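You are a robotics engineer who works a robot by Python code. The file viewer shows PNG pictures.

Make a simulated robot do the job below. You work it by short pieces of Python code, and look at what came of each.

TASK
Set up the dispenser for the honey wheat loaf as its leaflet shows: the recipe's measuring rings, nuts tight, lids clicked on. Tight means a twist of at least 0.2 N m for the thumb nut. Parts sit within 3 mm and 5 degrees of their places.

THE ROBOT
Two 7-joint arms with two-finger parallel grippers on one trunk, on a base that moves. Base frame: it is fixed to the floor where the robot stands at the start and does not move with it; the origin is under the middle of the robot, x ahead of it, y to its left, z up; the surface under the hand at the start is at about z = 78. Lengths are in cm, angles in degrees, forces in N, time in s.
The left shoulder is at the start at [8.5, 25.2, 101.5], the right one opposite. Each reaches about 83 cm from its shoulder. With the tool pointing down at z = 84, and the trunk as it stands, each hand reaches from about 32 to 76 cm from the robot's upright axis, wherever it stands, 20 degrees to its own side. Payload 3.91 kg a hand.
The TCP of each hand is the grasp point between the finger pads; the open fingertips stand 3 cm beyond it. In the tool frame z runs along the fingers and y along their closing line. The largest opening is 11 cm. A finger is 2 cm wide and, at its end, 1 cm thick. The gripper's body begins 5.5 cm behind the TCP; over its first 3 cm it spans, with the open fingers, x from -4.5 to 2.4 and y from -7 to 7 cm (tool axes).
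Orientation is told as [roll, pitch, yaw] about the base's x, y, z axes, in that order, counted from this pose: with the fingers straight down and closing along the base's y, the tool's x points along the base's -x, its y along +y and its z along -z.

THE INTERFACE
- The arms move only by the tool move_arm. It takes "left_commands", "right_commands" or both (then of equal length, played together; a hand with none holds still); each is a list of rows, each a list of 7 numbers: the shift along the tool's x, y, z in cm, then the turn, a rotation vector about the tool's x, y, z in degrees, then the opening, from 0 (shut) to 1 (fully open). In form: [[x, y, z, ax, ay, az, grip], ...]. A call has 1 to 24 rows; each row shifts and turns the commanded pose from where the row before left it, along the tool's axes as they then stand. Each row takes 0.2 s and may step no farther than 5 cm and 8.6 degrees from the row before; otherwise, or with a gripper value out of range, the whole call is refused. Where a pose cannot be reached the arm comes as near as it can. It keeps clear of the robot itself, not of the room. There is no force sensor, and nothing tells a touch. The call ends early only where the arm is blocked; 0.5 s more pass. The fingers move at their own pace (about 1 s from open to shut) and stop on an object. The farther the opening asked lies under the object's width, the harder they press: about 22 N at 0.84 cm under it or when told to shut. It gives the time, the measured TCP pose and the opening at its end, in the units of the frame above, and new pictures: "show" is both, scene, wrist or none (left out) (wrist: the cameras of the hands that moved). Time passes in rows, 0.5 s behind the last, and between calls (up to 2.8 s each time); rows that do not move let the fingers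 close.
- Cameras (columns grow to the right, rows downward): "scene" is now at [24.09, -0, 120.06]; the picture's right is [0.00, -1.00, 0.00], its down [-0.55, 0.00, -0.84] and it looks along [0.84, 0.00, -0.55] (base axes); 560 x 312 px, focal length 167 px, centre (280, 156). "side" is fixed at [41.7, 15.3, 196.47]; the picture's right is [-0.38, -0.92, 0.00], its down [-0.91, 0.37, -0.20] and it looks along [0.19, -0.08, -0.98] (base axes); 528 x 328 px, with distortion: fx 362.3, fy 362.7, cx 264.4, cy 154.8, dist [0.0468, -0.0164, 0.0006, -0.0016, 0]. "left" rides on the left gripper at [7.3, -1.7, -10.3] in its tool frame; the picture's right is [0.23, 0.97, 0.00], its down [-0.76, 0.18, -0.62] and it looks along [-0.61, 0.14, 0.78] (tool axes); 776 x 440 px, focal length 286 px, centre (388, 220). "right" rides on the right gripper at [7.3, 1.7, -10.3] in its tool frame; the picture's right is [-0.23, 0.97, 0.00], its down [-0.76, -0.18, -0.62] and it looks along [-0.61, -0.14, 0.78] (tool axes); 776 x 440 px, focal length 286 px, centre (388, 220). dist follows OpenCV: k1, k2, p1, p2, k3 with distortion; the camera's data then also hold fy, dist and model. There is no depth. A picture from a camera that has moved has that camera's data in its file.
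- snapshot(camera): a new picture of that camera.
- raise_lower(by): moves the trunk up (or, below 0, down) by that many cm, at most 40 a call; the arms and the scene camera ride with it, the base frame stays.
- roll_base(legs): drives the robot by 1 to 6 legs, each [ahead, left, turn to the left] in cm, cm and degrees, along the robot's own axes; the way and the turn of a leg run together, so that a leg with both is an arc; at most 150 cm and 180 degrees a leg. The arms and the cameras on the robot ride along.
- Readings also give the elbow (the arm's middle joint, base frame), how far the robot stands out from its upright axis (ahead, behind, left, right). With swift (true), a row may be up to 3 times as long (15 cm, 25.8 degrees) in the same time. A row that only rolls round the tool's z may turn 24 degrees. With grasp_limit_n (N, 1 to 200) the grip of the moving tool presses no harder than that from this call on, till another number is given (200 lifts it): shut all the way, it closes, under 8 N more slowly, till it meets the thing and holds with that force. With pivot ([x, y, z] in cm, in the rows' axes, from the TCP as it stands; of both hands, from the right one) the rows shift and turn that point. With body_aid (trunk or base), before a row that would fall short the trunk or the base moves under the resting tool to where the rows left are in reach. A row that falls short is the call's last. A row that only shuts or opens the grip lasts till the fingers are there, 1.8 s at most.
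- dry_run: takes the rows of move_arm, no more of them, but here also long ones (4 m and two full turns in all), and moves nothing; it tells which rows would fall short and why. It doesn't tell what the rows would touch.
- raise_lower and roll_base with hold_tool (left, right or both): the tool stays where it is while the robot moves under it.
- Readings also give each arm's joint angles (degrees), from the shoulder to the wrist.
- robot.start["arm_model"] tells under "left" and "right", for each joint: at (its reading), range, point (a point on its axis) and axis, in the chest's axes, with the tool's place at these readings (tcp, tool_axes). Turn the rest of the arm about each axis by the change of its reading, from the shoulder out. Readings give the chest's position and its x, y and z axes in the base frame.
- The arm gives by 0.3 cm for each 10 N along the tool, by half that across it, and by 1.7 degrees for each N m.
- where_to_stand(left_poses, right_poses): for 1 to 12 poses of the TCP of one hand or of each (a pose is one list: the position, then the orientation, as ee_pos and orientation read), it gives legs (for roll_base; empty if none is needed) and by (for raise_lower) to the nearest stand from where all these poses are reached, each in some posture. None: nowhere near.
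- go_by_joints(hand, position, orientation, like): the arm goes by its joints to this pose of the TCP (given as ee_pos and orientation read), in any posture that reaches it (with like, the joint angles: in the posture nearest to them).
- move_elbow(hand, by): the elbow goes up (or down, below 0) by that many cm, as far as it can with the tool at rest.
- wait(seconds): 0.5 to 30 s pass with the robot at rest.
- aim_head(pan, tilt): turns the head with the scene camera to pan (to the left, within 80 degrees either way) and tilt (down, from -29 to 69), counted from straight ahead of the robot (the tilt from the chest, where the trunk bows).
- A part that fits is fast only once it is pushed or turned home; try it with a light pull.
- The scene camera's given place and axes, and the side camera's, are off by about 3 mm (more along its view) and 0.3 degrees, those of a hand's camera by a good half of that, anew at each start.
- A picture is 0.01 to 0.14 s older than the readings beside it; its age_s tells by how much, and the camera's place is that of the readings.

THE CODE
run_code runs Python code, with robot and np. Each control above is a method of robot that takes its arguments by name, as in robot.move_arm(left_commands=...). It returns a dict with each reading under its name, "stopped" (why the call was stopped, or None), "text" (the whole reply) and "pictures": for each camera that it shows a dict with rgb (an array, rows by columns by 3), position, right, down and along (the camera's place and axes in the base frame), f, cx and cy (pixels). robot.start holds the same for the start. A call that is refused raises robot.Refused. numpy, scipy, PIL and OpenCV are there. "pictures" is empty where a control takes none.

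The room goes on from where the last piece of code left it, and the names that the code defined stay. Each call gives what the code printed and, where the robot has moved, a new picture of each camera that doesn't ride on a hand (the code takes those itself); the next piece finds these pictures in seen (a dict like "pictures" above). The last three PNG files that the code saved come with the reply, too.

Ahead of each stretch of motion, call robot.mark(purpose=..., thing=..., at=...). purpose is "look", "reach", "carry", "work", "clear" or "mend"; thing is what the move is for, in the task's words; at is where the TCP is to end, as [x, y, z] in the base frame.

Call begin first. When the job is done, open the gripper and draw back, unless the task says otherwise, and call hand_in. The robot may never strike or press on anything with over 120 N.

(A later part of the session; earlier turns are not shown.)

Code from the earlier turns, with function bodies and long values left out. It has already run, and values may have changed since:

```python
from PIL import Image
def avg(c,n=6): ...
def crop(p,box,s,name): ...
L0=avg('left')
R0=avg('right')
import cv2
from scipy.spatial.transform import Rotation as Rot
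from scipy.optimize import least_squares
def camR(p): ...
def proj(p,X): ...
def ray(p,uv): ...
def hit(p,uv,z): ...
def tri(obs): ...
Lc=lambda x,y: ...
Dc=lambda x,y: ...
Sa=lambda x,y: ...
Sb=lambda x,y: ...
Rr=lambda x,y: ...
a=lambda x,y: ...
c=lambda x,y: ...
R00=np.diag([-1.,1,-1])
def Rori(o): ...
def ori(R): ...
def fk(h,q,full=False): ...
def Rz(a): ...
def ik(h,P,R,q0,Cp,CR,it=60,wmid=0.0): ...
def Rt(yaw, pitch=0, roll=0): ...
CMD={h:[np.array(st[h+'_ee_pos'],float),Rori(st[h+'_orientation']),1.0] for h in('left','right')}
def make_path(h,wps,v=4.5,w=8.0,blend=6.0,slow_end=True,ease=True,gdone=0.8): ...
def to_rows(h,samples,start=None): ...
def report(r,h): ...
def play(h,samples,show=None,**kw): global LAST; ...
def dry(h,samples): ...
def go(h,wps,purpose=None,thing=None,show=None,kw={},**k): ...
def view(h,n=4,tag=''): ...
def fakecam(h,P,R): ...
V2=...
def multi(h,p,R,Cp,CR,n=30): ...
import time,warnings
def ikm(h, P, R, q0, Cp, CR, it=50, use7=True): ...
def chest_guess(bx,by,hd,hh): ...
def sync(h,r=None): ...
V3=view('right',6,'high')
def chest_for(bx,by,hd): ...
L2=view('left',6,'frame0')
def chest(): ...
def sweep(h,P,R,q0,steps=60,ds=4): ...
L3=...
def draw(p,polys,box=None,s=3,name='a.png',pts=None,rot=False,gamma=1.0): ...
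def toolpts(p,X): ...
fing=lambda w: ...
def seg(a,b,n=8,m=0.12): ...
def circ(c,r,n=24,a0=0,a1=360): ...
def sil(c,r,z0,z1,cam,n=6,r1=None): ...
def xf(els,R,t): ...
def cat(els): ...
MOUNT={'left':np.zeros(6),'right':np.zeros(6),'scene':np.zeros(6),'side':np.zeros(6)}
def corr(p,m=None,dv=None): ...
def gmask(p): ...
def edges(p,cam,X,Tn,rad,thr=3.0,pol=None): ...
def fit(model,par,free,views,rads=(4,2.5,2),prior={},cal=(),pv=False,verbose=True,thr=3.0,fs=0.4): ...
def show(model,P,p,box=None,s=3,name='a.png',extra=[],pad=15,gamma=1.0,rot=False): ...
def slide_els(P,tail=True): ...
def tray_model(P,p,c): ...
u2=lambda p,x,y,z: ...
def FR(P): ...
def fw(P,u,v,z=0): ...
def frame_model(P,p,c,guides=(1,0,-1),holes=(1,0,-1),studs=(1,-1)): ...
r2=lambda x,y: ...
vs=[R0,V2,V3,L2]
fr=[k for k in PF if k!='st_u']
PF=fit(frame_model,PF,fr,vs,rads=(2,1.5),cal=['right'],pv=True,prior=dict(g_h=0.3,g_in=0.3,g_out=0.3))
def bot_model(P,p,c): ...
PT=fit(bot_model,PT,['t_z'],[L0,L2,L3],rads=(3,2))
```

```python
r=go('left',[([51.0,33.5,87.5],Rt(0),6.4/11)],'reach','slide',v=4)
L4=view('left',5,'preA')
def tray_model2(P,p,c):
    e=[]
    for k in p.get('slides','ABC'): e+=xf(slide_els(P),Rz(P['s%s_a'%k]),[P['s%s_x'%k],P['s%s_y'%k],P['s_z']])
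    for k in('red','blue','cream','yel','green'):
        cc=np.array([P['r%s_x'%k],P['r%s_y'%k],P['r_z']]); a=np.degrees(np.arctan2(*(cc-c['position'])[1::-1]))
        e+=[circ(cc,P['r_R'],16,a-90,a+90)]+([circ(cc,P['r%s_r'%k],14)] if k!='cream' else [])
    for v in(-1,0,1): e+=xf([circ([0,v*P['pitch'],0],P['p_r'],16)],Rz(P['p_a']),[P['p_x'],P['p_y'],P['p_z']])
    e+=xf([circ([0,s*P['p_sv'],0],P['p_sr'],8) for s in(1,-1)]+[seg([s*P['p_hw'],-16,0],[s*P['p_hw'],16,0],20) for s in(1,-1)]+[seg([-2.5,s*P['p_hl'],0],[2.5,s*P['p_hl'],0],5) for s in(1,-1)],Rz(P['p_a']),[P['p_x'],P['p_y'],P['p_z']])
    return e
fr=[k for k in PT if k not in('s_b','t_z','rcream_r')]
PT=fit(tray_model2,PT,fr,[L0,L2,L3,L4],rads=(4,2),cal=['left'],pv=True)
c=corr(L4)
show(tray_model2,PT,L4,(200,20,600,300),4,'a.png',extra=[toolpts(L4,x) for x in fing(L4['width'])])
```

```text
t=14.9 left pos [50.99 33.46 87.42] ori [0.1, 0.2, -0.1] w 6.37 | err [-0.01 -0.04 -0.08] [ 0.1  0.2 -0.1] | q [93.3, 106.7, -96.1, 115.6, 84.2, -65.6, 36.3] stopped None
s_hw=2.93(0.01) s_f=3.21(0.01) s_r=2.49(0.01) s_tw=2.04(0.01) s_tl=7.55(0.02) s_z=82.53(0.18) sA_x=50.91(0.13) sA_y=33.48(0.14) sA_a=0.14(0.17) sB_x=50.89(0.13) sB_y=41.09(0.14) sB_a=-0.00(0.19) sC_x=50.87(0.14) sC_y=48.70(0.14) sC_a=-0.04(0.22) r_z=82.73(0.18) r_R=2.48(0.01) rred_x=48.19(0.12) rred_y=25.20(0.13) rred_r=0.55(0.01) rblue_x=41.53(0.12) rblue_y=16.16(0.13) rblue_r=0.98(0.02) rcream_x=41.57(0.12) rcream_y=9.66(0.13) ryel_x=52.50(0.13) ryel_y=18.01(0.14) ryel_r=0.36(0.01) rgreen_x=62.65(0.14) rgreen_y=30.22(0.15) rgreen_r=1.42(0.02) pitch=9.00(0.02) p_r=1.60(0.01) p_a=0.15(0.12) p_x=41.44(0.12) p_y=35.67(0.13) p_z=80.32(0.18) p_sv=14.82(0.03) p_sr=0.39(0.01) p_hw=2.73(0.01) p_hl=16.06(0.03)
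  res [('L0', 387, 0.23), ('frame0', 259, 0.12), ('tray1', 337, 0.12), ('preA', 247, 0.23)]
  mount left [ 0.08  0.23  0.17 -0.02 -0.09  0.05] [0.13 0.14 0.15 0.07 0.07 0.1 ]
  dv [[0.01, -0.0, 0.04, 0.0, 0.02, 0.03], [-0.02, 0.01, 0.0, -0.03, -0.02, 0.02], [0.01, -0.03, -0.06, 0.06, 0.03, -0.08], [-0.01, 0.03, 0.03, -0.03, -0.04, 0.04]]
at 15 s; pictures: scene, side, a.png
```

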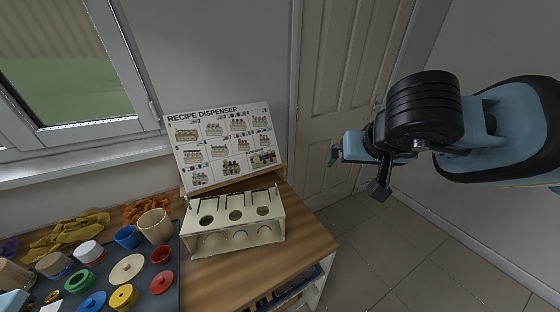

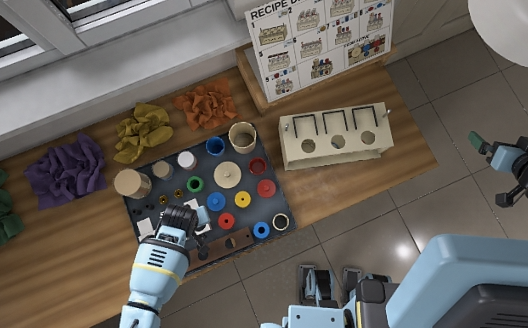

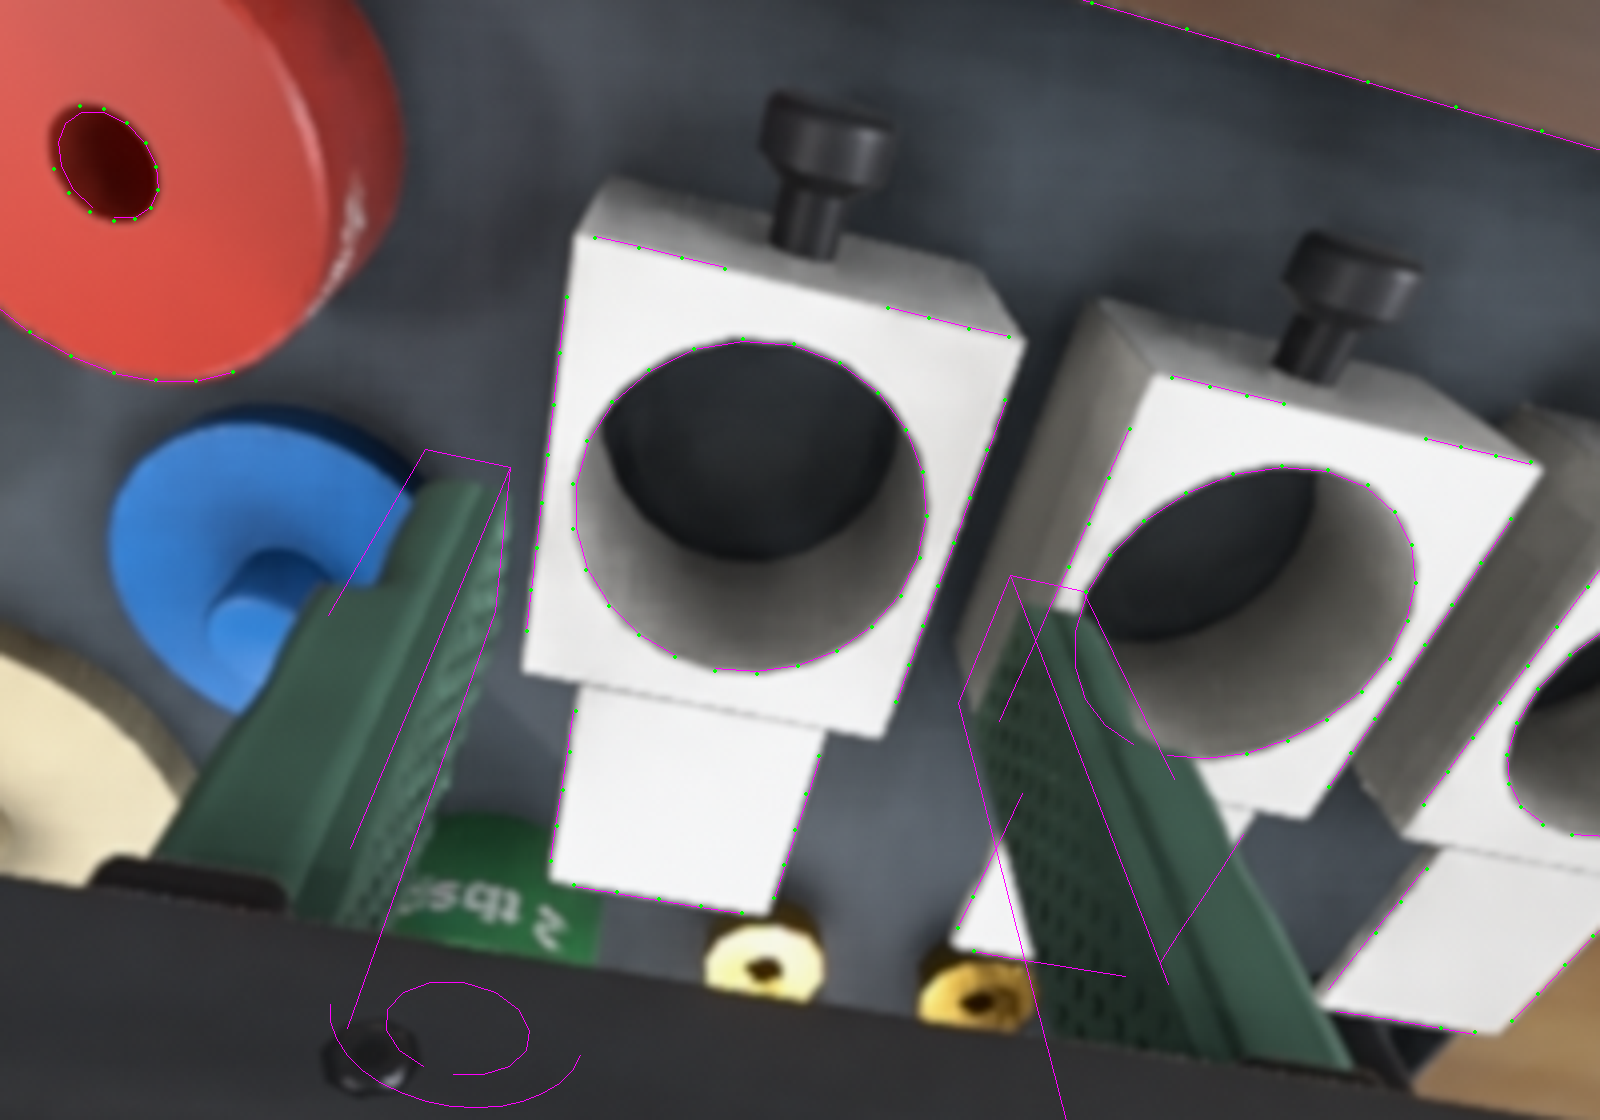

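```python
def nomcam(h,P=np.zeros(3),R=np.eye(3)):
    s=1 if h=='left' else -1
    al=np.array([-0.6072,0.1414*s,0.7819]); rt=np.array([0.2268*s,0.9739,0]); dn=np.cross(al,rt)
    M=np.array([rt,dn,al]); U,_,Vt=np.linalg.svd(M); M=U@Vt
    return dict(position=P+R@np.array([7.30,-1.70*s,-10.32]),right=R@M[0],down=R@M[1],along=R@M[2],f=286.,cx=388.,cy=220.)
def toolview(p):
    q={k:v for k,v in p.items() if k not in('dv','mask')}; q.update(nomcam(p['hand'])); q['cmd']=[np.zeros(3),np.eye(3)]; q['mask']=np.zeros(p['rgb'].shape[:2],np.uint8); return q
def finger_model(P,p,c):
    w=p['width']/2+P['dw']; hw=P['hw']; e=[]
    for s in(1,-1):
        y=s*w
        e+=[seg([-hw,y,3],[hw,y,3],6,0.2),seg([-hw,y,2.7],[-hw,y,-0.5],10),seg([hw,y+s*0.1,3],[hw,y+s*0.5,3],3)]
    return e
PG=dict(dw=0.2,hw=1.0)
tv=[toolview(p) for p in(L0,L2,L3,L4)]
m_old=MOUNT['left'].copy(); MOUNT['left'][:3]=0
PG=fit(finger_model,PG,['dw','hw'],tv,rads=(3,2,2),cal=['left'],prior=dict(hw=0.03))
ims=[show(finger_model,PG,tv[i],b,7,None,gamma=0.7) for i,b in((2,(230,120,300,220)),(2,(470,170,540,270)),(3,(290,130,360,230)),(3,(425,160,495,260)))]
def hcat(ims,name='a.png'):
    w=Image.new('RGB',(sum(i.width for i in ims),max(i.height for i in ims))); x=0
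    for i in ims: w.paste(i,(x,0)); x+=i.width
    w.save(name)
hcat(ims)
```

```text
dw=0.09(0.02) hw=0.98(0.01)
  res [('L0', 37, 0.47), ('frame0', 38, 0.13), ('tray1', 36, 0.22), ('preA', 35, 0.27)]
  mount left [-0.07 -0.07  0.33  0.01 -0.02  0.09] [0.04 0.04 0.06 0.16 0.13 0.06]
at 15 s; pictures: a.png
```

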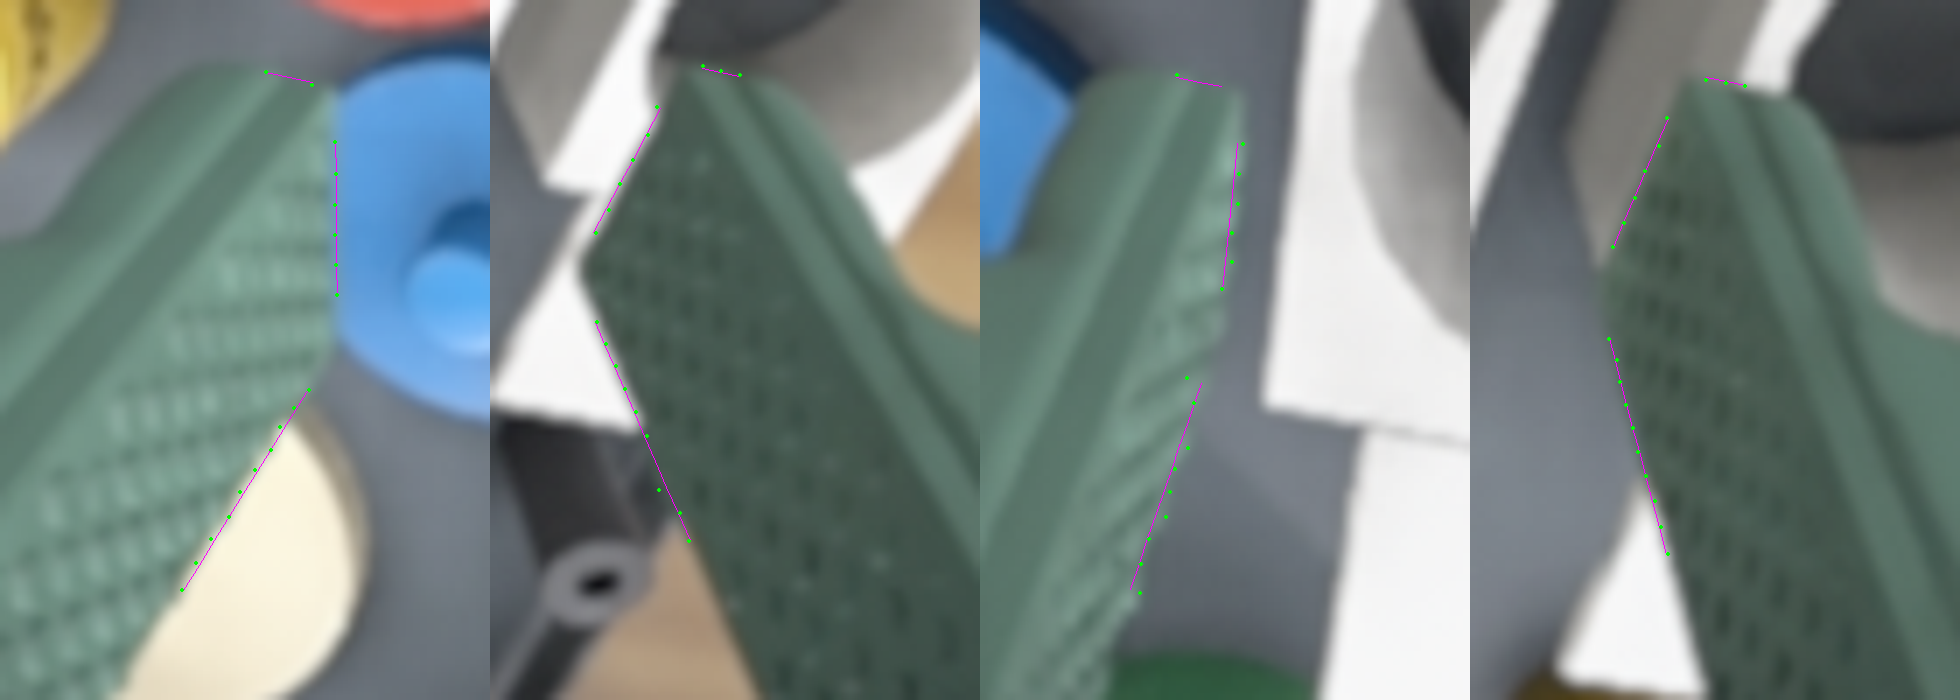

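```python
import inspect
src_fit='''
def fit(model,par,free,views,rads=(4,2.5,2),prior={},cal=(),pv=False,verbose=True,thr=3.0,fs=0.4,dvs=(.05,.08)):
    par=dict(par); par0=dict(par); nf=len(free)
    pvi=[i for i,p in enumerate(views) if pv and not p.get('tool')]
    x=np.r_[[par[k] for k in free],np.concatenate([MOUNT[h] for h in cal]+[np.zeros(0)]),np.concatenate([views[i].get('dv',np.zeros(6)) for i in pvi]+[np.zeros(0)])]
    def unpack(x):
        P=dict(par); P.update(zip(free,x[:nf])); M={h:x[nf+6*i:nf+6*i+6] for i,h in enumerate(cal)}; o=nf+6*len(cal)
        DV=[None]*len(views)
        for j,i in enumerate(pvi): DV[i]=x[o+6*j:o+6*j+6]
        return P,M,DV,[corr(p,M.get(p['hand']),dv) for p,dv in zip(views,DV)]
    for rad in rads:
        P,M,DV,cams=unpack(x); obs=[]
        for p,c in zip(views,cams):
            X,Tn=cat(model(P,p,c)); obs.append(edges(p,c,X,Tn,rad,thr))
        def res(x,only=False):
            P,M,DV,cams=unpack(x); out=[]
            for p,c,(E,n,ok) in zip(views,cams,obs):
                X,_=cat(model(P,p,c)); out.append(((proj(c,X[ok])-E[ok])*n[ok]).sum(1) if ok.any() else np.zeros(0))
            if only: return out
            f_=fs*max(1,rad/2.5)
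            r=np.concatenate(out); r=np.sign(r)*f_*np.sqrt(np.log1p((r/f_)**2))/0.6
            pr=[(P[k]-par0[k])/prior.get(k,3.0) for k in free]
            for h in cal: pr+=list(M[h]/(np.array([.15,.15,.3,.17,.17,.17])*(1 if h in('left','right') else 2)))
            for i in pvi: pr+=list(DV[i]/np.repeat(dvs,3))
            return np.r_[r,pr]
        sol=least_squares(res,x,max_nfev=12); x=sol.x
    P,M,DV,cams=unpack(x); rs=res(x,True)
    sd=np.sqrt(np.diag(np.linalg.pinv(sol.jac.T@sol.jac)))
    for h in cal: MOUNT[h]=M[h].copy()
    for i in pvi: views[i]['dv']=DV[i].copy()
    if verbose:
        print(' '.join(f"{k}={P[k]:.2f}({sd[i]:.2f})" for i,k in enumerate(free)))
        print('  res',[(p['tag'],len(r),round(float(np.median(np.abs(r))),2) if len(r) else None) for p,r in zip(views,rs)])
        for i,h in enumerate(cal): print('  mount',h,M[h],sd[nf+6*i:nf+6*i+6])
        if pvi: print('  dv',[DV[i].round(2).tolist() for i in pvi])
    return P
'''
exec(src_fit)
for q in tv: q['tool']=True; q['mdl']=[finger_model]
def all_model(P,p,c): return sum([m(P,p,c) for m in p['mdl']],[])
L0['mdl']=[tray_model2];L2['mdl']=[tray_model2,frame_model];L3['mdl']=[tray_model2];L4['mdl']=[tray_model2]
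for p in(R0,V2,V3): p['mdl']=[frame_model]
PA={**PT,**PF,**PG}
dm=(MOUNT['left'][:3]-m_old[:3])@camR(L3); print(dm)
for k in PA:
    if k.endswith('_x'): PA[k]+=dm[0]
    if k.endswith('_y'): PA[k]+=dm[1]
    if k.endswith('_z'): PA[k]+=dm[2]
MOUNT['left'][3:]=m_old[3:]; MOUNT['right'][:3]+=camR(V2)@dm
t0=time.time()
fr=[k for k in PA if k not in('s_b','t_z','rcream_r','st_u','rgreen_r','ryel_r','rblue_r','rred_r','p_sr','st_r','g_out','g_h','h_r','s_tw')]
PA=fit(all_model,PA,fr,[L0,L2,L3,L4,R0,V2,V3]+tv,rads=(2.5,2),cal=['left','right'],pv=True,prior=dict(hw=0.02))
print(time.time()-t0)
def toolpose(p):
    """tool pose in the world as this picture's corrected camera implies"""
    c=corr(p); q=nomcam(p['hand']); q['hand']=p['hand']; ct=corr(q)
    R=camR(c).T@camR(ct); return c['position']-R@ct['position'],R
for p in(L0,L2,L3,L4):
    P_,R_=toolpose(p); print(p['tag'],P_-p['cmd'][0],np.degrees(Rot.from_matrix(R_@p['cmd'][1].T).as_rotvec()))
```

```text
[-0.1  -0.18 -0.32]
s_hw=2.93(0.01) s_f=3.21(0.01) s_r=2.49(0.01) s_tl=7.55(0.02) s_z=82.21(0.07) sA_x=50.80(0.05) sA_y=33.33(0.04) sA_a=0.12(0.14) sB_x=50.79(0.05) sB_y=40.93(0.04) sB_a=-0.00(0.16) sC_x=50.77(0.05) sC_y=48.54(0.06) sC_a=-0.06(0.20) r_z=82.41(0.07) r_R=2.48(0.01) rred_x=48.08(0.05) rred_y=25.05(0.03) rblue_x=41.41(0.05) rblue_y=16.02(0.04) rcream_x=41.45(0.05) rcream_y=9.53(0.05) ryel_x=52.38(0.05) ryel_y=17.86(0.04) rgreen_x=62.55(0.07) rgreen_y=30.06(0.04) pitch=9.00(0.01) p_r=1.60(0.01) p_a=0.14(0.08) p_x=41.34(0.05) p_y=35.52(0.04) p_z=80.00(0.07) p_sv=14.81(0.03) p_hw=2.73(0.01) p_hl=16.05(0.03) f_x=61.87(0.09) f_y=-16.28(0.06) f_z=91.65(0.08) f_a=-14.32(0.10) d_hl=15.99(0.03) d_f=-9.35(0.05) d_b=4.54(0.06) h_u=-5.73(0.05) g_in=2.98(0.01) g_f=-2.75(0.06) g_b=3.39(0.05) st_v=14.79(0.03) dw=0.08(0.02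) hw=0.97(0.01)
  res [('L0', 388, 0.23), ('frame0', 416, 0.12), ('tray1', 337, 0.11), ('preA', 248, 0.23), ('R0', 196, 0.15), ('strip', 191, 0.17), ('high', 120, 0.12), ('L0', 38, 0.49), ('frame0', 38, 0.16), ('tray1', 36, 0.23), ('preA', 35, 0.33)]
  mount left [-0.04 -0.09  0.35 -0.05 -0.12  0.06] [0.02 0.02 0.05 0.08 0.07 0.05]
  mount right [ 0.01  0.05  0.39  0.09 -0.07 -0.03] [0.07 0.07 0.08 0.09 0.1  0.07]
  dv [[0.02, -0.01, 0.07, 0.02, 0.04, 0.04], [-0.04, 0.03, -0.02, -0.06, -0.03, 0.02], [0.02, -0.03, -0.08, 0.05, 0.03, -0.11], [0.0, 0.04, 0.02, -0.04, -0.06, 0.03], [-0.0, 0.01, 0.04, -0.01, 0.02, -0.01], [0.0, -0.02, -0.04, 0.08, 0.01, 0.0], [0.0, 0.01, 0.01, -0.05, -0.04, 0.01]]
128.96771121025085
L0 [ 0.09 -0.12 -0.03] [ 0.02 -0.03 -0.05]
frame0 [-0.03 -0.08  0.04] [-0.05  0.01 -0.04]
tray1 [ 0.01 -0.08  0.  ] [ 0.13 -0.    0.3 ]
preA [ 0.09 -0.02 -0.11] [ 0.04  0.33 -0.03]
at 15 s; pictures: none, as the robot has not moved
```

```python
def grip(h,w,purpose=None,thing=None,n=1,**kw):
    if purpose: robot.mark(purpose=purpose,thing=thing,at=[round(float(x),1) for x in CMD[h][0]])
    return play(h,[(CMD[h][0],CMD[h][1],float(np.clip(w/11,0,1)))]*n,**kw)
def go_grip(h,wps,w,purpose,thing,kw={},**k):
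    s=make_path(h,wps,**k); s.append((s[-1][0],s[-1][1],s[-1][2])); s.append((s[-1][0],s[-1][1],float(np.clip(w/11,0,1))))
    robot.mark(purpose=purpose,thing=thing,at=[round(float(x),1) for x in s[-1][0]])
    return play(h,s,**kw)
r=go_grip('left',[([50.76,33.36,83.5],Rt(0.1),6.4/11)],4.6,'reach','slide',v=2.0)
G1=view('left',4,'gripA')
def held_model(P,p,c):
    R=Rot.from_euler('xyz',[P['rx'],P['ry'],P['a']],degrees=True).as_matrix()
    return xf(p['shape'](P,R.T@(c['position']-np.array([P['x'],P['y'],P['z']]))),R,np.array([P['x'],P['y'],P['z']]))
def slide_shape(P,cam):
    w,f=P['s_hw'],P['s_f']
    return slide_els(P)+[seg([-f,-w,-P['s_h']],[-f,-1.4,-P['s_h']],3),seg([-f,1.4,-P['s_h']],[-f,w,-P['s_h']],3),seg([-f,-w,0],[-f,-w,-P['s_h']],5),seg([-f,w,0],[-f,w,-P['s_h']],5)]
PA['s_h']=3.7; PA['s_b']=3.25
G1['shape']=slide_shape
H=fit(held_model,{**PA,'x':50.8,'y':33.33,'z':82.2,'a':0,'rx':0,'ry':0},['x','y','z','a','rx','ry'],[G1],rads=(4,2,2),prior=dict(rx=1,ry=1))
show(held_model,H,G1,name='a.png',pad=40); print(toolpose(G1)[0])
```

```text
t=16.5 left pos [50.74 33.33 83.32] ori [-0.2, -0.2, -0.2] w 5.75 | err [-0.02 -0.03 -0.18] [-0.2 -0.2 -0.3] | q [92.3, 104.1, -102.1, 113.7, 80.9, -58.5, 38.2] stopped None
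x=50.79(0.01) y=33.25(0.01) z=82.18(0.03) a=-0.68(0.27) rx=0.18(0.38) ry=-0.51(0.26)
  res [('gripA', 50, 0.28)]
[50.68 33.27 83.34]
at 17 s; pictures: scene, side, a.png
```

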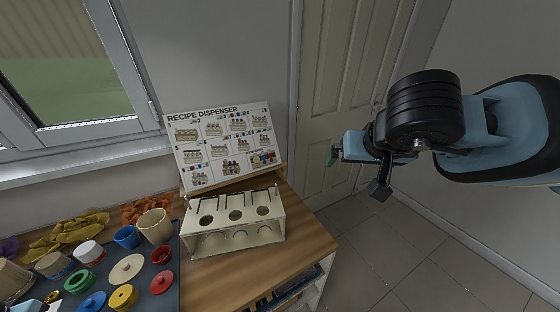

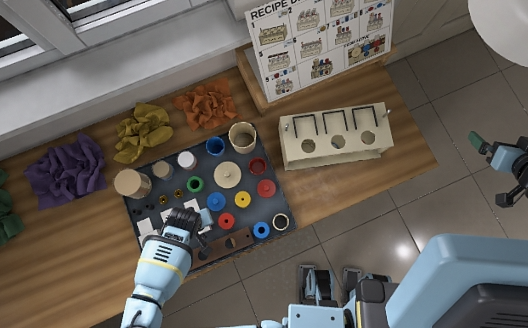

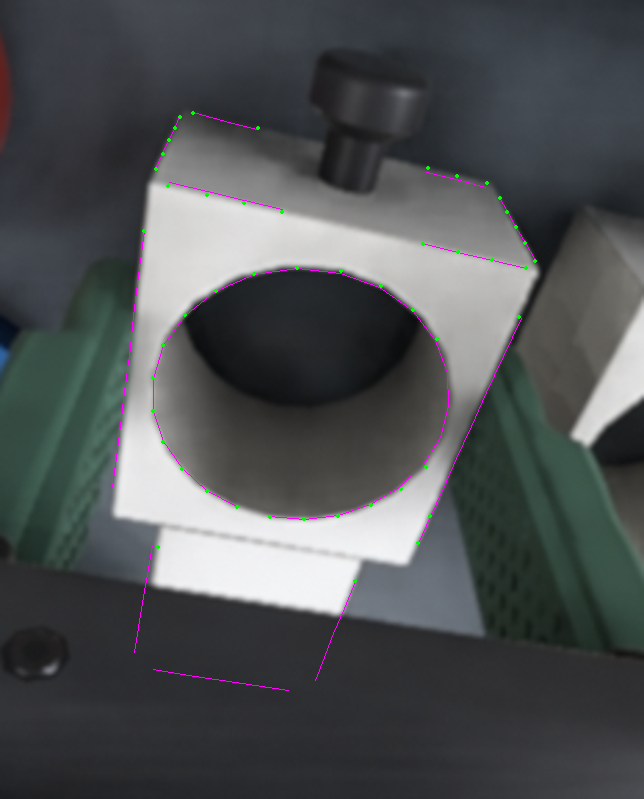

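```python
def bodymask(h='left'):
    m=np.zeros((440,776),np.uint8); poly=[(0,440),(0,330),(65,285),(100,240),(150,228),(610,295),(776,400),(776,440)]
    cv2.fillPoly(m,[np.array(poly,np.int32)],1); return cv2.dilate(m,np.ones((5,5),np.uint8))
def variant(p,**k):
    q={a:b for a,b in p.items()}; q.update(k); return q
def with_occ(p,hulls,dil=7):
    p.pop('mask',None); m=gmask(p).copy(); c=corr(p); o=np.zeros_like(m)
    for B in hulls: cv2.fillConvexPoly(o,cv2.convexHull(proj(c,B).astype(np.int32)),1)
    p['mask']=np.maximum(m,cv2.dilate(o,np.ones((dil,dil),np.uint8))); return p
def boxpts(x0,x1,y0,y1,z0,z1): return np.array([[x,y,z] for x in(x0,x1) for y in(y0,y1) for z in(z0,z1)],float)
def cylpts(c,r,z0,z1): return np.concatenate([circ([c[0],c[1],z],r,24)[0] for z in(z0,z1)])
def slide_hulls(R,t): return [b@R.T+t for b in(boxpts(-3.25,3.25,-2.95,2.95,-3.7,0),boxpts(3.2,7.6,-2.05,2.05,-0.4,0),boxpts(-5.4,-3.2,-1,1,-2.9,-0.9))]
def slide_shape(P,cam):
    w,f,b,h=P['s_hw'],P['s_f'],P['s_b'],P['s_h']
    e=[seg([-f,-w,0],[-f,w,0],12),seg([-f,-w,0],[b,-w,0],12,0.05),seg([-f,w,0],[b,w,0],12,0.05),circ([0,0,0],P['s_r'],32),seg([b,-w,0],[b,-2.1,0],2,0.3),seg([b,w,0],[b,2.1,0],2,0.3)]
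    return e+[seg([-f,-w,-h],[-f,-1.4,-h],3),seg([-f,1.4,-h],[-f,w,-h],3),seg([-f,-w,0],[-f,-w,-h],5),seg([-f,w,0],[-f,w,-h],5)]
def Rh(P): return Rot.from_euler('xyz',[P['rx'],P['ry'],P['a']],degrees=True).as_matrix()
def th(P): return np.array([P['x'],P['y'],P['z']])
def rel(p,H):
    Pt,R=toolpose(p); return R.T@(th(H)-Pt),R.T@Rh(H)
def unrel(p,off):
    Pt,R=toolpose(p); t=Pt+R@off[0]; e=Rot.from_matrix(R@off[1]).as_euler('xyz',degrees=True)
    return dict(x=t[0],y=t[1],z=t[2],rx=e[0],ry=e[1],a=e[2])
g=variant(G1,mask=bodymask(),shape=slide_shape)
H=fit(held_model,{**PA,**H},['x','y','z','a','rx','ry','s_b','s_h','s_f','s_r'],[g],rads=(2,2),prior=dict(rx=.3,ry=.3))
for k in('s_b','s_h','s_f','s_r'): PA[k]=H[k]
OFF=rel(G1,H); print(OFF[0],np.degrees(Rot.from_matrix(OFF[1]@R00).as_rotvec()))
fa=PA['f_a']; hov=fw(PA,-0.8,-9,3.7+1.15+1.6)
wps=[([50.8,33.3,91],None,None),([53,6,101.5],Rt(-8),None),(fw(PA,-3,-9,9.5),Rt(fa),None),(hov,Rt(fa),None)]
s=make_path('left',wps,v=[3.5,4.8,4.8,2.5],blend=[4,10,3]); r=dry('left',s)
if 'every row' in r['text']:
    robot.mark(purpose='carry',thing='slide',at=hov.round(1).tolist()); play('left',s)
    p=view('left',5,'hovS3'); Image.fromarray(p['rgb']).resize((1552,880),Image.BICUBIC).save('a.png')
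```

```text
x=50.85(0.02) y=33.28(0.01) z=82.08(0.02) a=0.00(0.15) rx=0.14(0.21) ry=-0.24(0.21) s_b=3.21(0.03) s_h=3.88(0.08) s_f=3.23(0.02) s_r=2.53(0.01)
  res [('gripA', 87, 0.14)]
[-0.16  0.01  1.26] [-0.3  -0.07 -0.11]
18 rows; every row is in reach
t=20.6 left pos [ 58.7  -24.81  98.16] ori [0.2, 0.1, -14.3] w 5.74 | err [-0.17 -0.01  0.06] [0.22 0.05 0.02] | q [109.1, 12.8, -83.9, 65.0, 84.6, -93.4, 64.1] stopped None
at 21 s; pictures: scene, side, a.png
```

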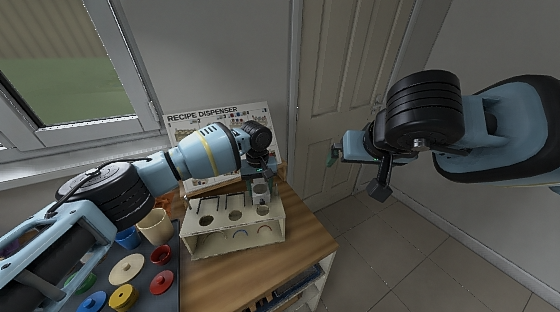

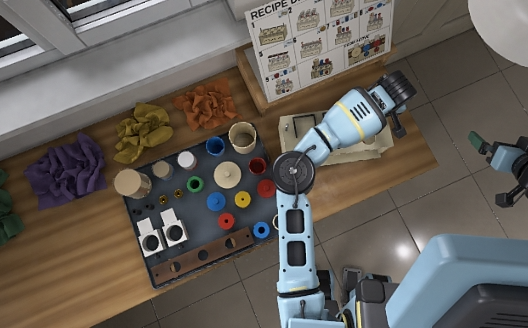

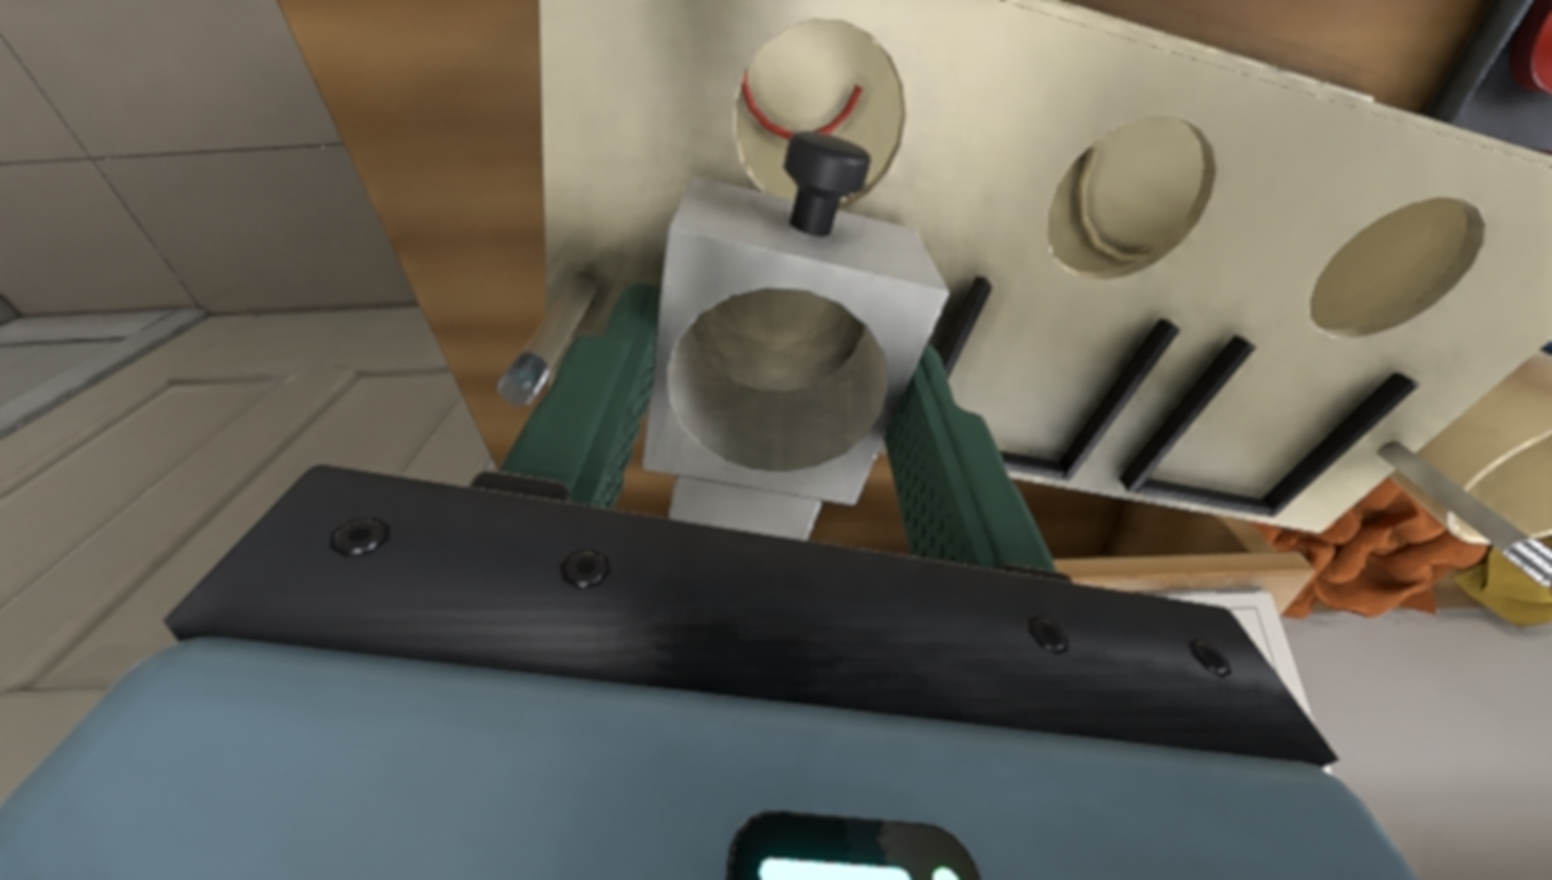

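```python
HS3=p
def frame_model(P,p,c):
    guides=p.get('guides',(1,0,-1)); holes=p.get('holes',(1,0,-1)); studs=p.get('studs',(1,-1))
    R,t=FR(P); cam=R.T@(c['position']-t); e=[]
    hl,uf,ub=P['d_hl'],P['d_f'],P['d_b']
    if p['hand']=='right' or p['tag']=='frame0': e+=[seg([uf,-hl,0],[uf,hl,0],20)]
    for s in(1,-1):
        if s*cam[1]<hl: e+=[seg([uf,s*hl,0],[-1,s*hl,0],12)]
    if p.get('back',True): e+=[seg([ub,s*(hl-0.2),0],[ub,s*12.5,0],4) for s in(1,-1)]+[seg([ub,s*3.6,0],[ub,s*5.5,0],2) for s in(1,-1)]
    for v in holes:
        cc=np.array([P['h_u'],v*P['pitch'],0]); a=np.degrees(np.arctan2(*(cam-cc)[1::-1]))
        e+=[circ(cc,P['h_r'],16,a-85,a+85)]
    for v in guides:
        v0=v*P['pitch']; gi,go_,gh,g0,g1=P['g_in'],P['g_out'],P['g_h'],P['g_f'],P['g_b']
        for s in(1,-1):
            for y,sd in((v0+s*gi,-s),(v0+s*go_,s)):
                z=0 if (cam[1]-y)*sd>0 else gh
                e+=[seg([g0+0.3,y,z],[g1-1.0,y,z],6)]
        e+=[seg([g1,v0-gi+.6,0],[g1,v0+gi-.6,0],6)]
        e+=[seg([g0,v0+s*(gi+go_)/2-.02,0],[g0,v0+s*(gi+go_)/2+.02,0],1) for s in(1,-1)]
    for s in studs: e+=sil([P['st_u'],s*P['st_v']],P['st_r'],0.2,4.0,cam,8)
    return xf(e,R,t)
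def fit_held(p,shape,init,free=('x','y','z','a','rx','ry'),prior=dict(rx=.5,ry=.5,a=.5),rads=(3,2),mask=None,verbose=True,**k):
    g=variant(p,mask=bodymask() if mask is None else mask,shape=shape)
    H=fit(held_model,{**PA,**init},list(free),[g],rads=rads,prior=prior,verbose=verbose,**k); return H,g
def in_frame(H,P=None):
    R,t=FR(P or PA); return R.T@(th(H)-t),Rot.from_matrix(R.T@Rh(H)).as_euler('xyz',degrees=True)
H,g=fit_held(HS3,slide_shape,unrel(HS3,OFF))
with_occ(HS3,slide_hulls(Rh(H),th(H)))
PB=fit(frame_model,PA,['f_x','f_y','f_z','f_a','g_in','g_out','g_h','g_b','g_f','h_u','h_r','st_r','d_hl','st_v'],[HS3,L2,V2,R0],rads=(3,2),pv=True)
H,g=fit_held(HS3,slide_shape,unrel(HS3,OFF))
print(in_frame(H,PB),rel(HS3,H)[0])
show(frame_model,PB,HS3,(230,0,776,290),3,'a.png',extra=[e[0] for e in held_model(H,g,corr(g))])
```

```text
x=58.82(0.01) y=-24.80(0.01) z=96.83(0.02) a=-14.24(0.16) rx=0.49(0.30) ry=-0.02(0.17)
  res [('hovS3', 84, 0.2)]
f_x=61.89(0.03) f_y=-16.27(0.03) f_z=91.58(0.03) f_a=-14.27(0.06) g_in=3.00(0.01) g_out=3.29(0.01) g_h=0.75(0.02) g_b=3.35(0.02) g_f=-2.79(0.02) h_u=-5.70(0.01) h_r=2.18(0.01) st_r=0.37(0.01) d_hl=16.00(0.01) st_v=14.79(0.02)
  res [('hovS3', 140, 0.15), ('frame0', 156, 0.11), ('strip', 183, 0.14), ('R0', 192, 0.16)]
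  dv [[-0.0, 0.07, -0.08, -0.0, 0.01, 0.04], [-0.02, 0.01, 0.0, -0.01, -0.05, -0.01], [0.01, -0.07, -0.04, 0.11, -0.0, -0.02], [0.0, -0.01, 0.07, 0.04, 0.03, -0.03]]
x=58.82(0.01) y=-24.80(0.01) z=96.94(0.02) a=-14.27(0.16) rx=0.52(0.30) ry=-0.01(0.17)
  res [('hovS3', 84, 0.2)]
(array([-0.87, -9.02,  5.36]), array([ 0.52, -0.01,  0.  ])) [-0.16  0.02  1.28]
at 21 s; pictures: a.png
```

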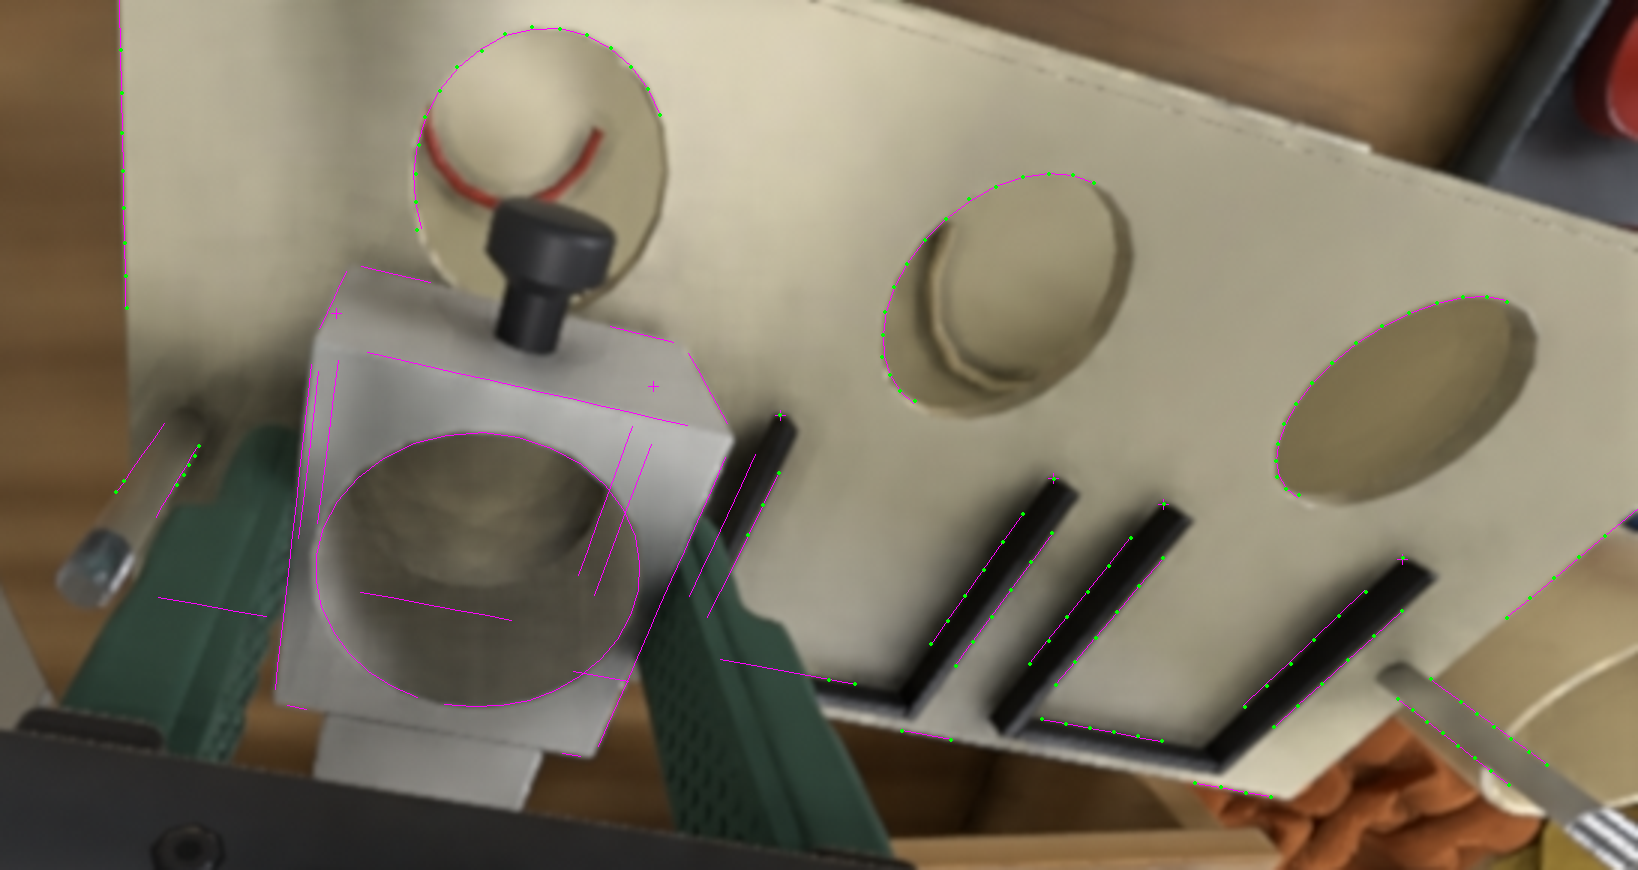

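```python
PA.update(PB)
def delta_to(cur,tgt):
    R,t=FR(PA); return CMD['left'][0]+R@(np.array(tgt,float)-cur)
cur,_=in_frame(H)
r=go('left',[(delta_to(cur,[-0.25,-9,4.75]),None,None),(delta_to(cur,[0.0,-9,3.76]),None,None)],'carry','slide',v=[0.8,0.5],blend=0.3)
def frame_local(p,hulls=(),rads=(3,2),verbose=False,**k):
    p.update(k); with_occ(p,hulls); fit(frame_model,PA,[],[p],rads=rads,pv=True,verbose=verbose,dvs=(.08,.1)); return p
def check_slide(tag,occ=(),**k):
    p=view('left',5,tag); H=unrel(p,OFF)
    frame_local(p,slide_hulls(Rh(H),th(H))+list(occ),verbose=True,**k)
    H,g=fit_held(p,slide_shape,unrel(p,OFF)); print('in frame',in_frame(H),'rel',rel(p,H)[0])
    show(frame_model,PA,p,(130,0,776,290),2.2,'a.png',extra=[e[0] for e in held_model(H,g,corr(g))]); return p,H
p,H=check_slide('setS3')
```

```text
t=21.8 left pos [ 59.57 -25.15  97.18] ori [-0.5, -0.2, -14.5] w 5.75 | err [-0.14 -0.15  0.67] [-0.53 -0.07 -0.19] | q [108.1, 12.0, -83.8, 62.3, 83.7, -92.0, 62.1] stopped None

  res [('setS3', 136, 0.23)]
  dv [[0.06, 0.15, -0.1, 0.0, 0.03, -0.02]]
x=59.50(0.01) y=-25.07(0.01) z=96.01(0.02) a=-14.41(0.17) rx=-0.12(0.28) ry=-0.40(0.16)
  res [('setS3', 83, 0.18)]
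in frame (array([-0.14, -9.11,  4.43]), array([-0.12, -0.4 , -0.14])) rel [-0.16  0.03  1.28]
at 22 s; pictures: scene, side, a.png
```

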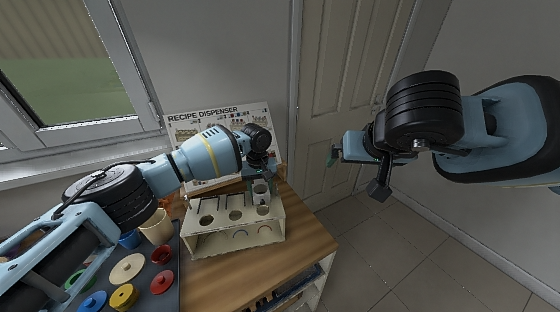

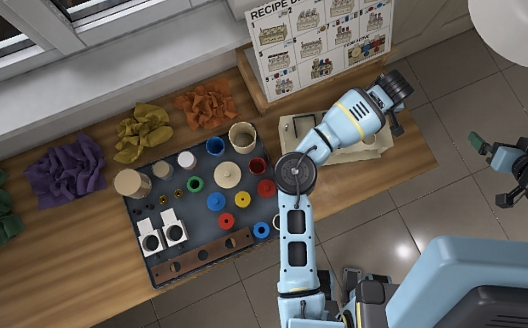

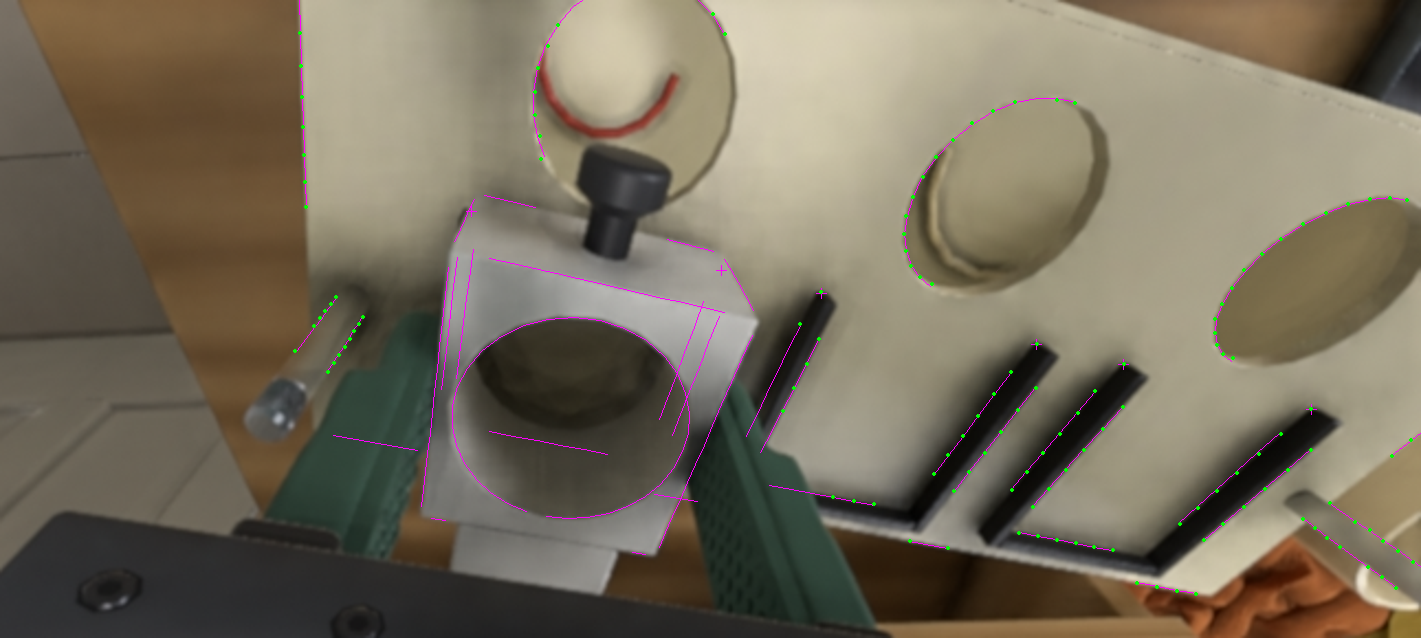

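```python
def dF(u,v,z,base=None): return (CMD['left'][0] if base is None else base)+Rz(PA['f_a'])@np.array([u,v,z],float)
b=CMD['left'][0].copy()
s=[(dF(-0.05,0.0,0.6,b),CMD['left'][1],CMD['left'][2]),(dF(-0.1,0.08,0.62,b),CMD['left'][1],CMD['left'][2]),(dF(-0.1,0.14,0.55,b),CMD['left'][1],CMD['left'][2]),(dF(-0.05,0.13,0.3,b),CMD['left'][1],CMD['left'][2]),(dF(0.05,0.1,0.0,b),CMD['left'][1],CMD['left'][2])]
robot.mark(purpose='mend',thing='slide',at=s[-1][0].round(1).tolist()); play('left',s)
p,H=check_slide('setS3b')
```

```text
t=23.1 left pos [ 59.45 -25.03  97.09] ori [-0.6, -0.3, -14.5] w 5.74 | err [-0.34 -0.12  0.58] [-0.66 -0.14 -0.19] | q [108.8, 12.3, -85.2, 62.5, 84.9, -91.1, 62.1] stopped None

  res [('setS3b', 138, 0.21)]
  dv [[0.01, -0.06, -0.13, 0.13, -0.05, 0.02]]
x=59.63(0.01) y=-24.96(0.01) z=95.99(0.02) a=-14.38(0.16) rx=-0.45(0.28) ry=-0.50(0.16)
  res [('setS3b', 87, 0.24)]
in frame (array([-0.05, -8.97,  4.41]), array([-0.45, -0.5 , -0.11])) rel [-0.16  0.03  1.27]
at 23 s; pictures: scene, side, a.png
```

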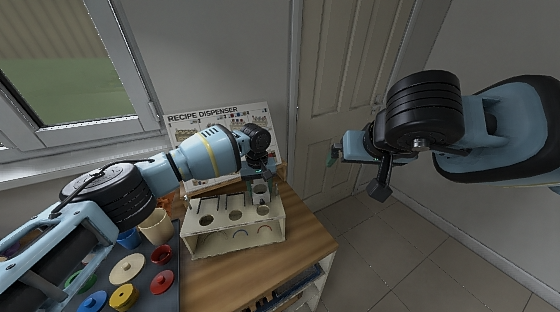

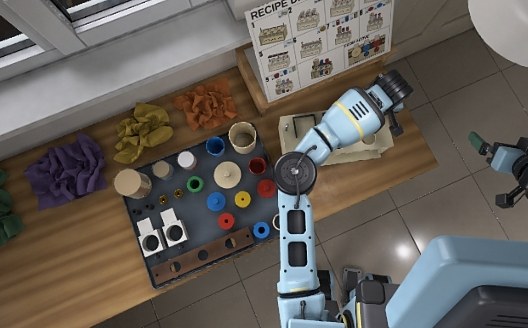

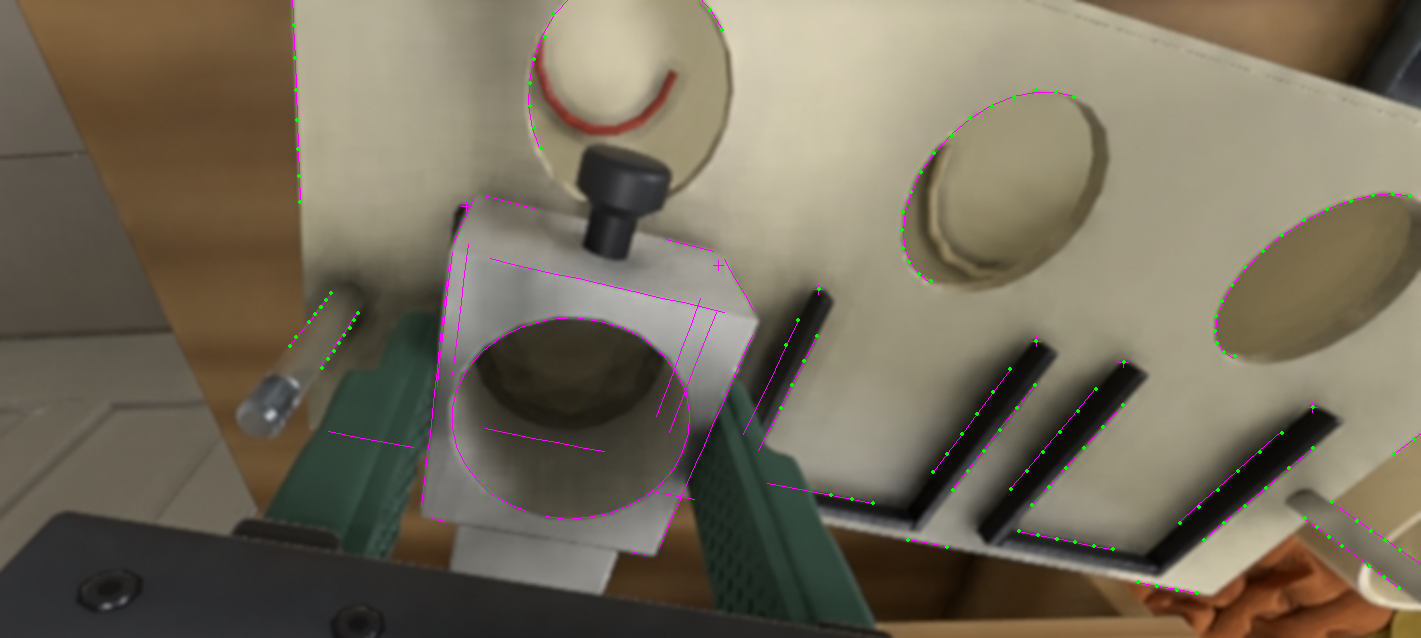

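```python
SB=p
draw(corr(p),[],(300,70,520,270),7,'a.png',gamma=0.7)
S4=avg('scene'); crop(S4,(225,150,305,230),12,'b.png')
crop(L2,(590,0,776,120),9,'c.png')
```

```text
at 23 s; pictures: a.png, b.png, c.png
```

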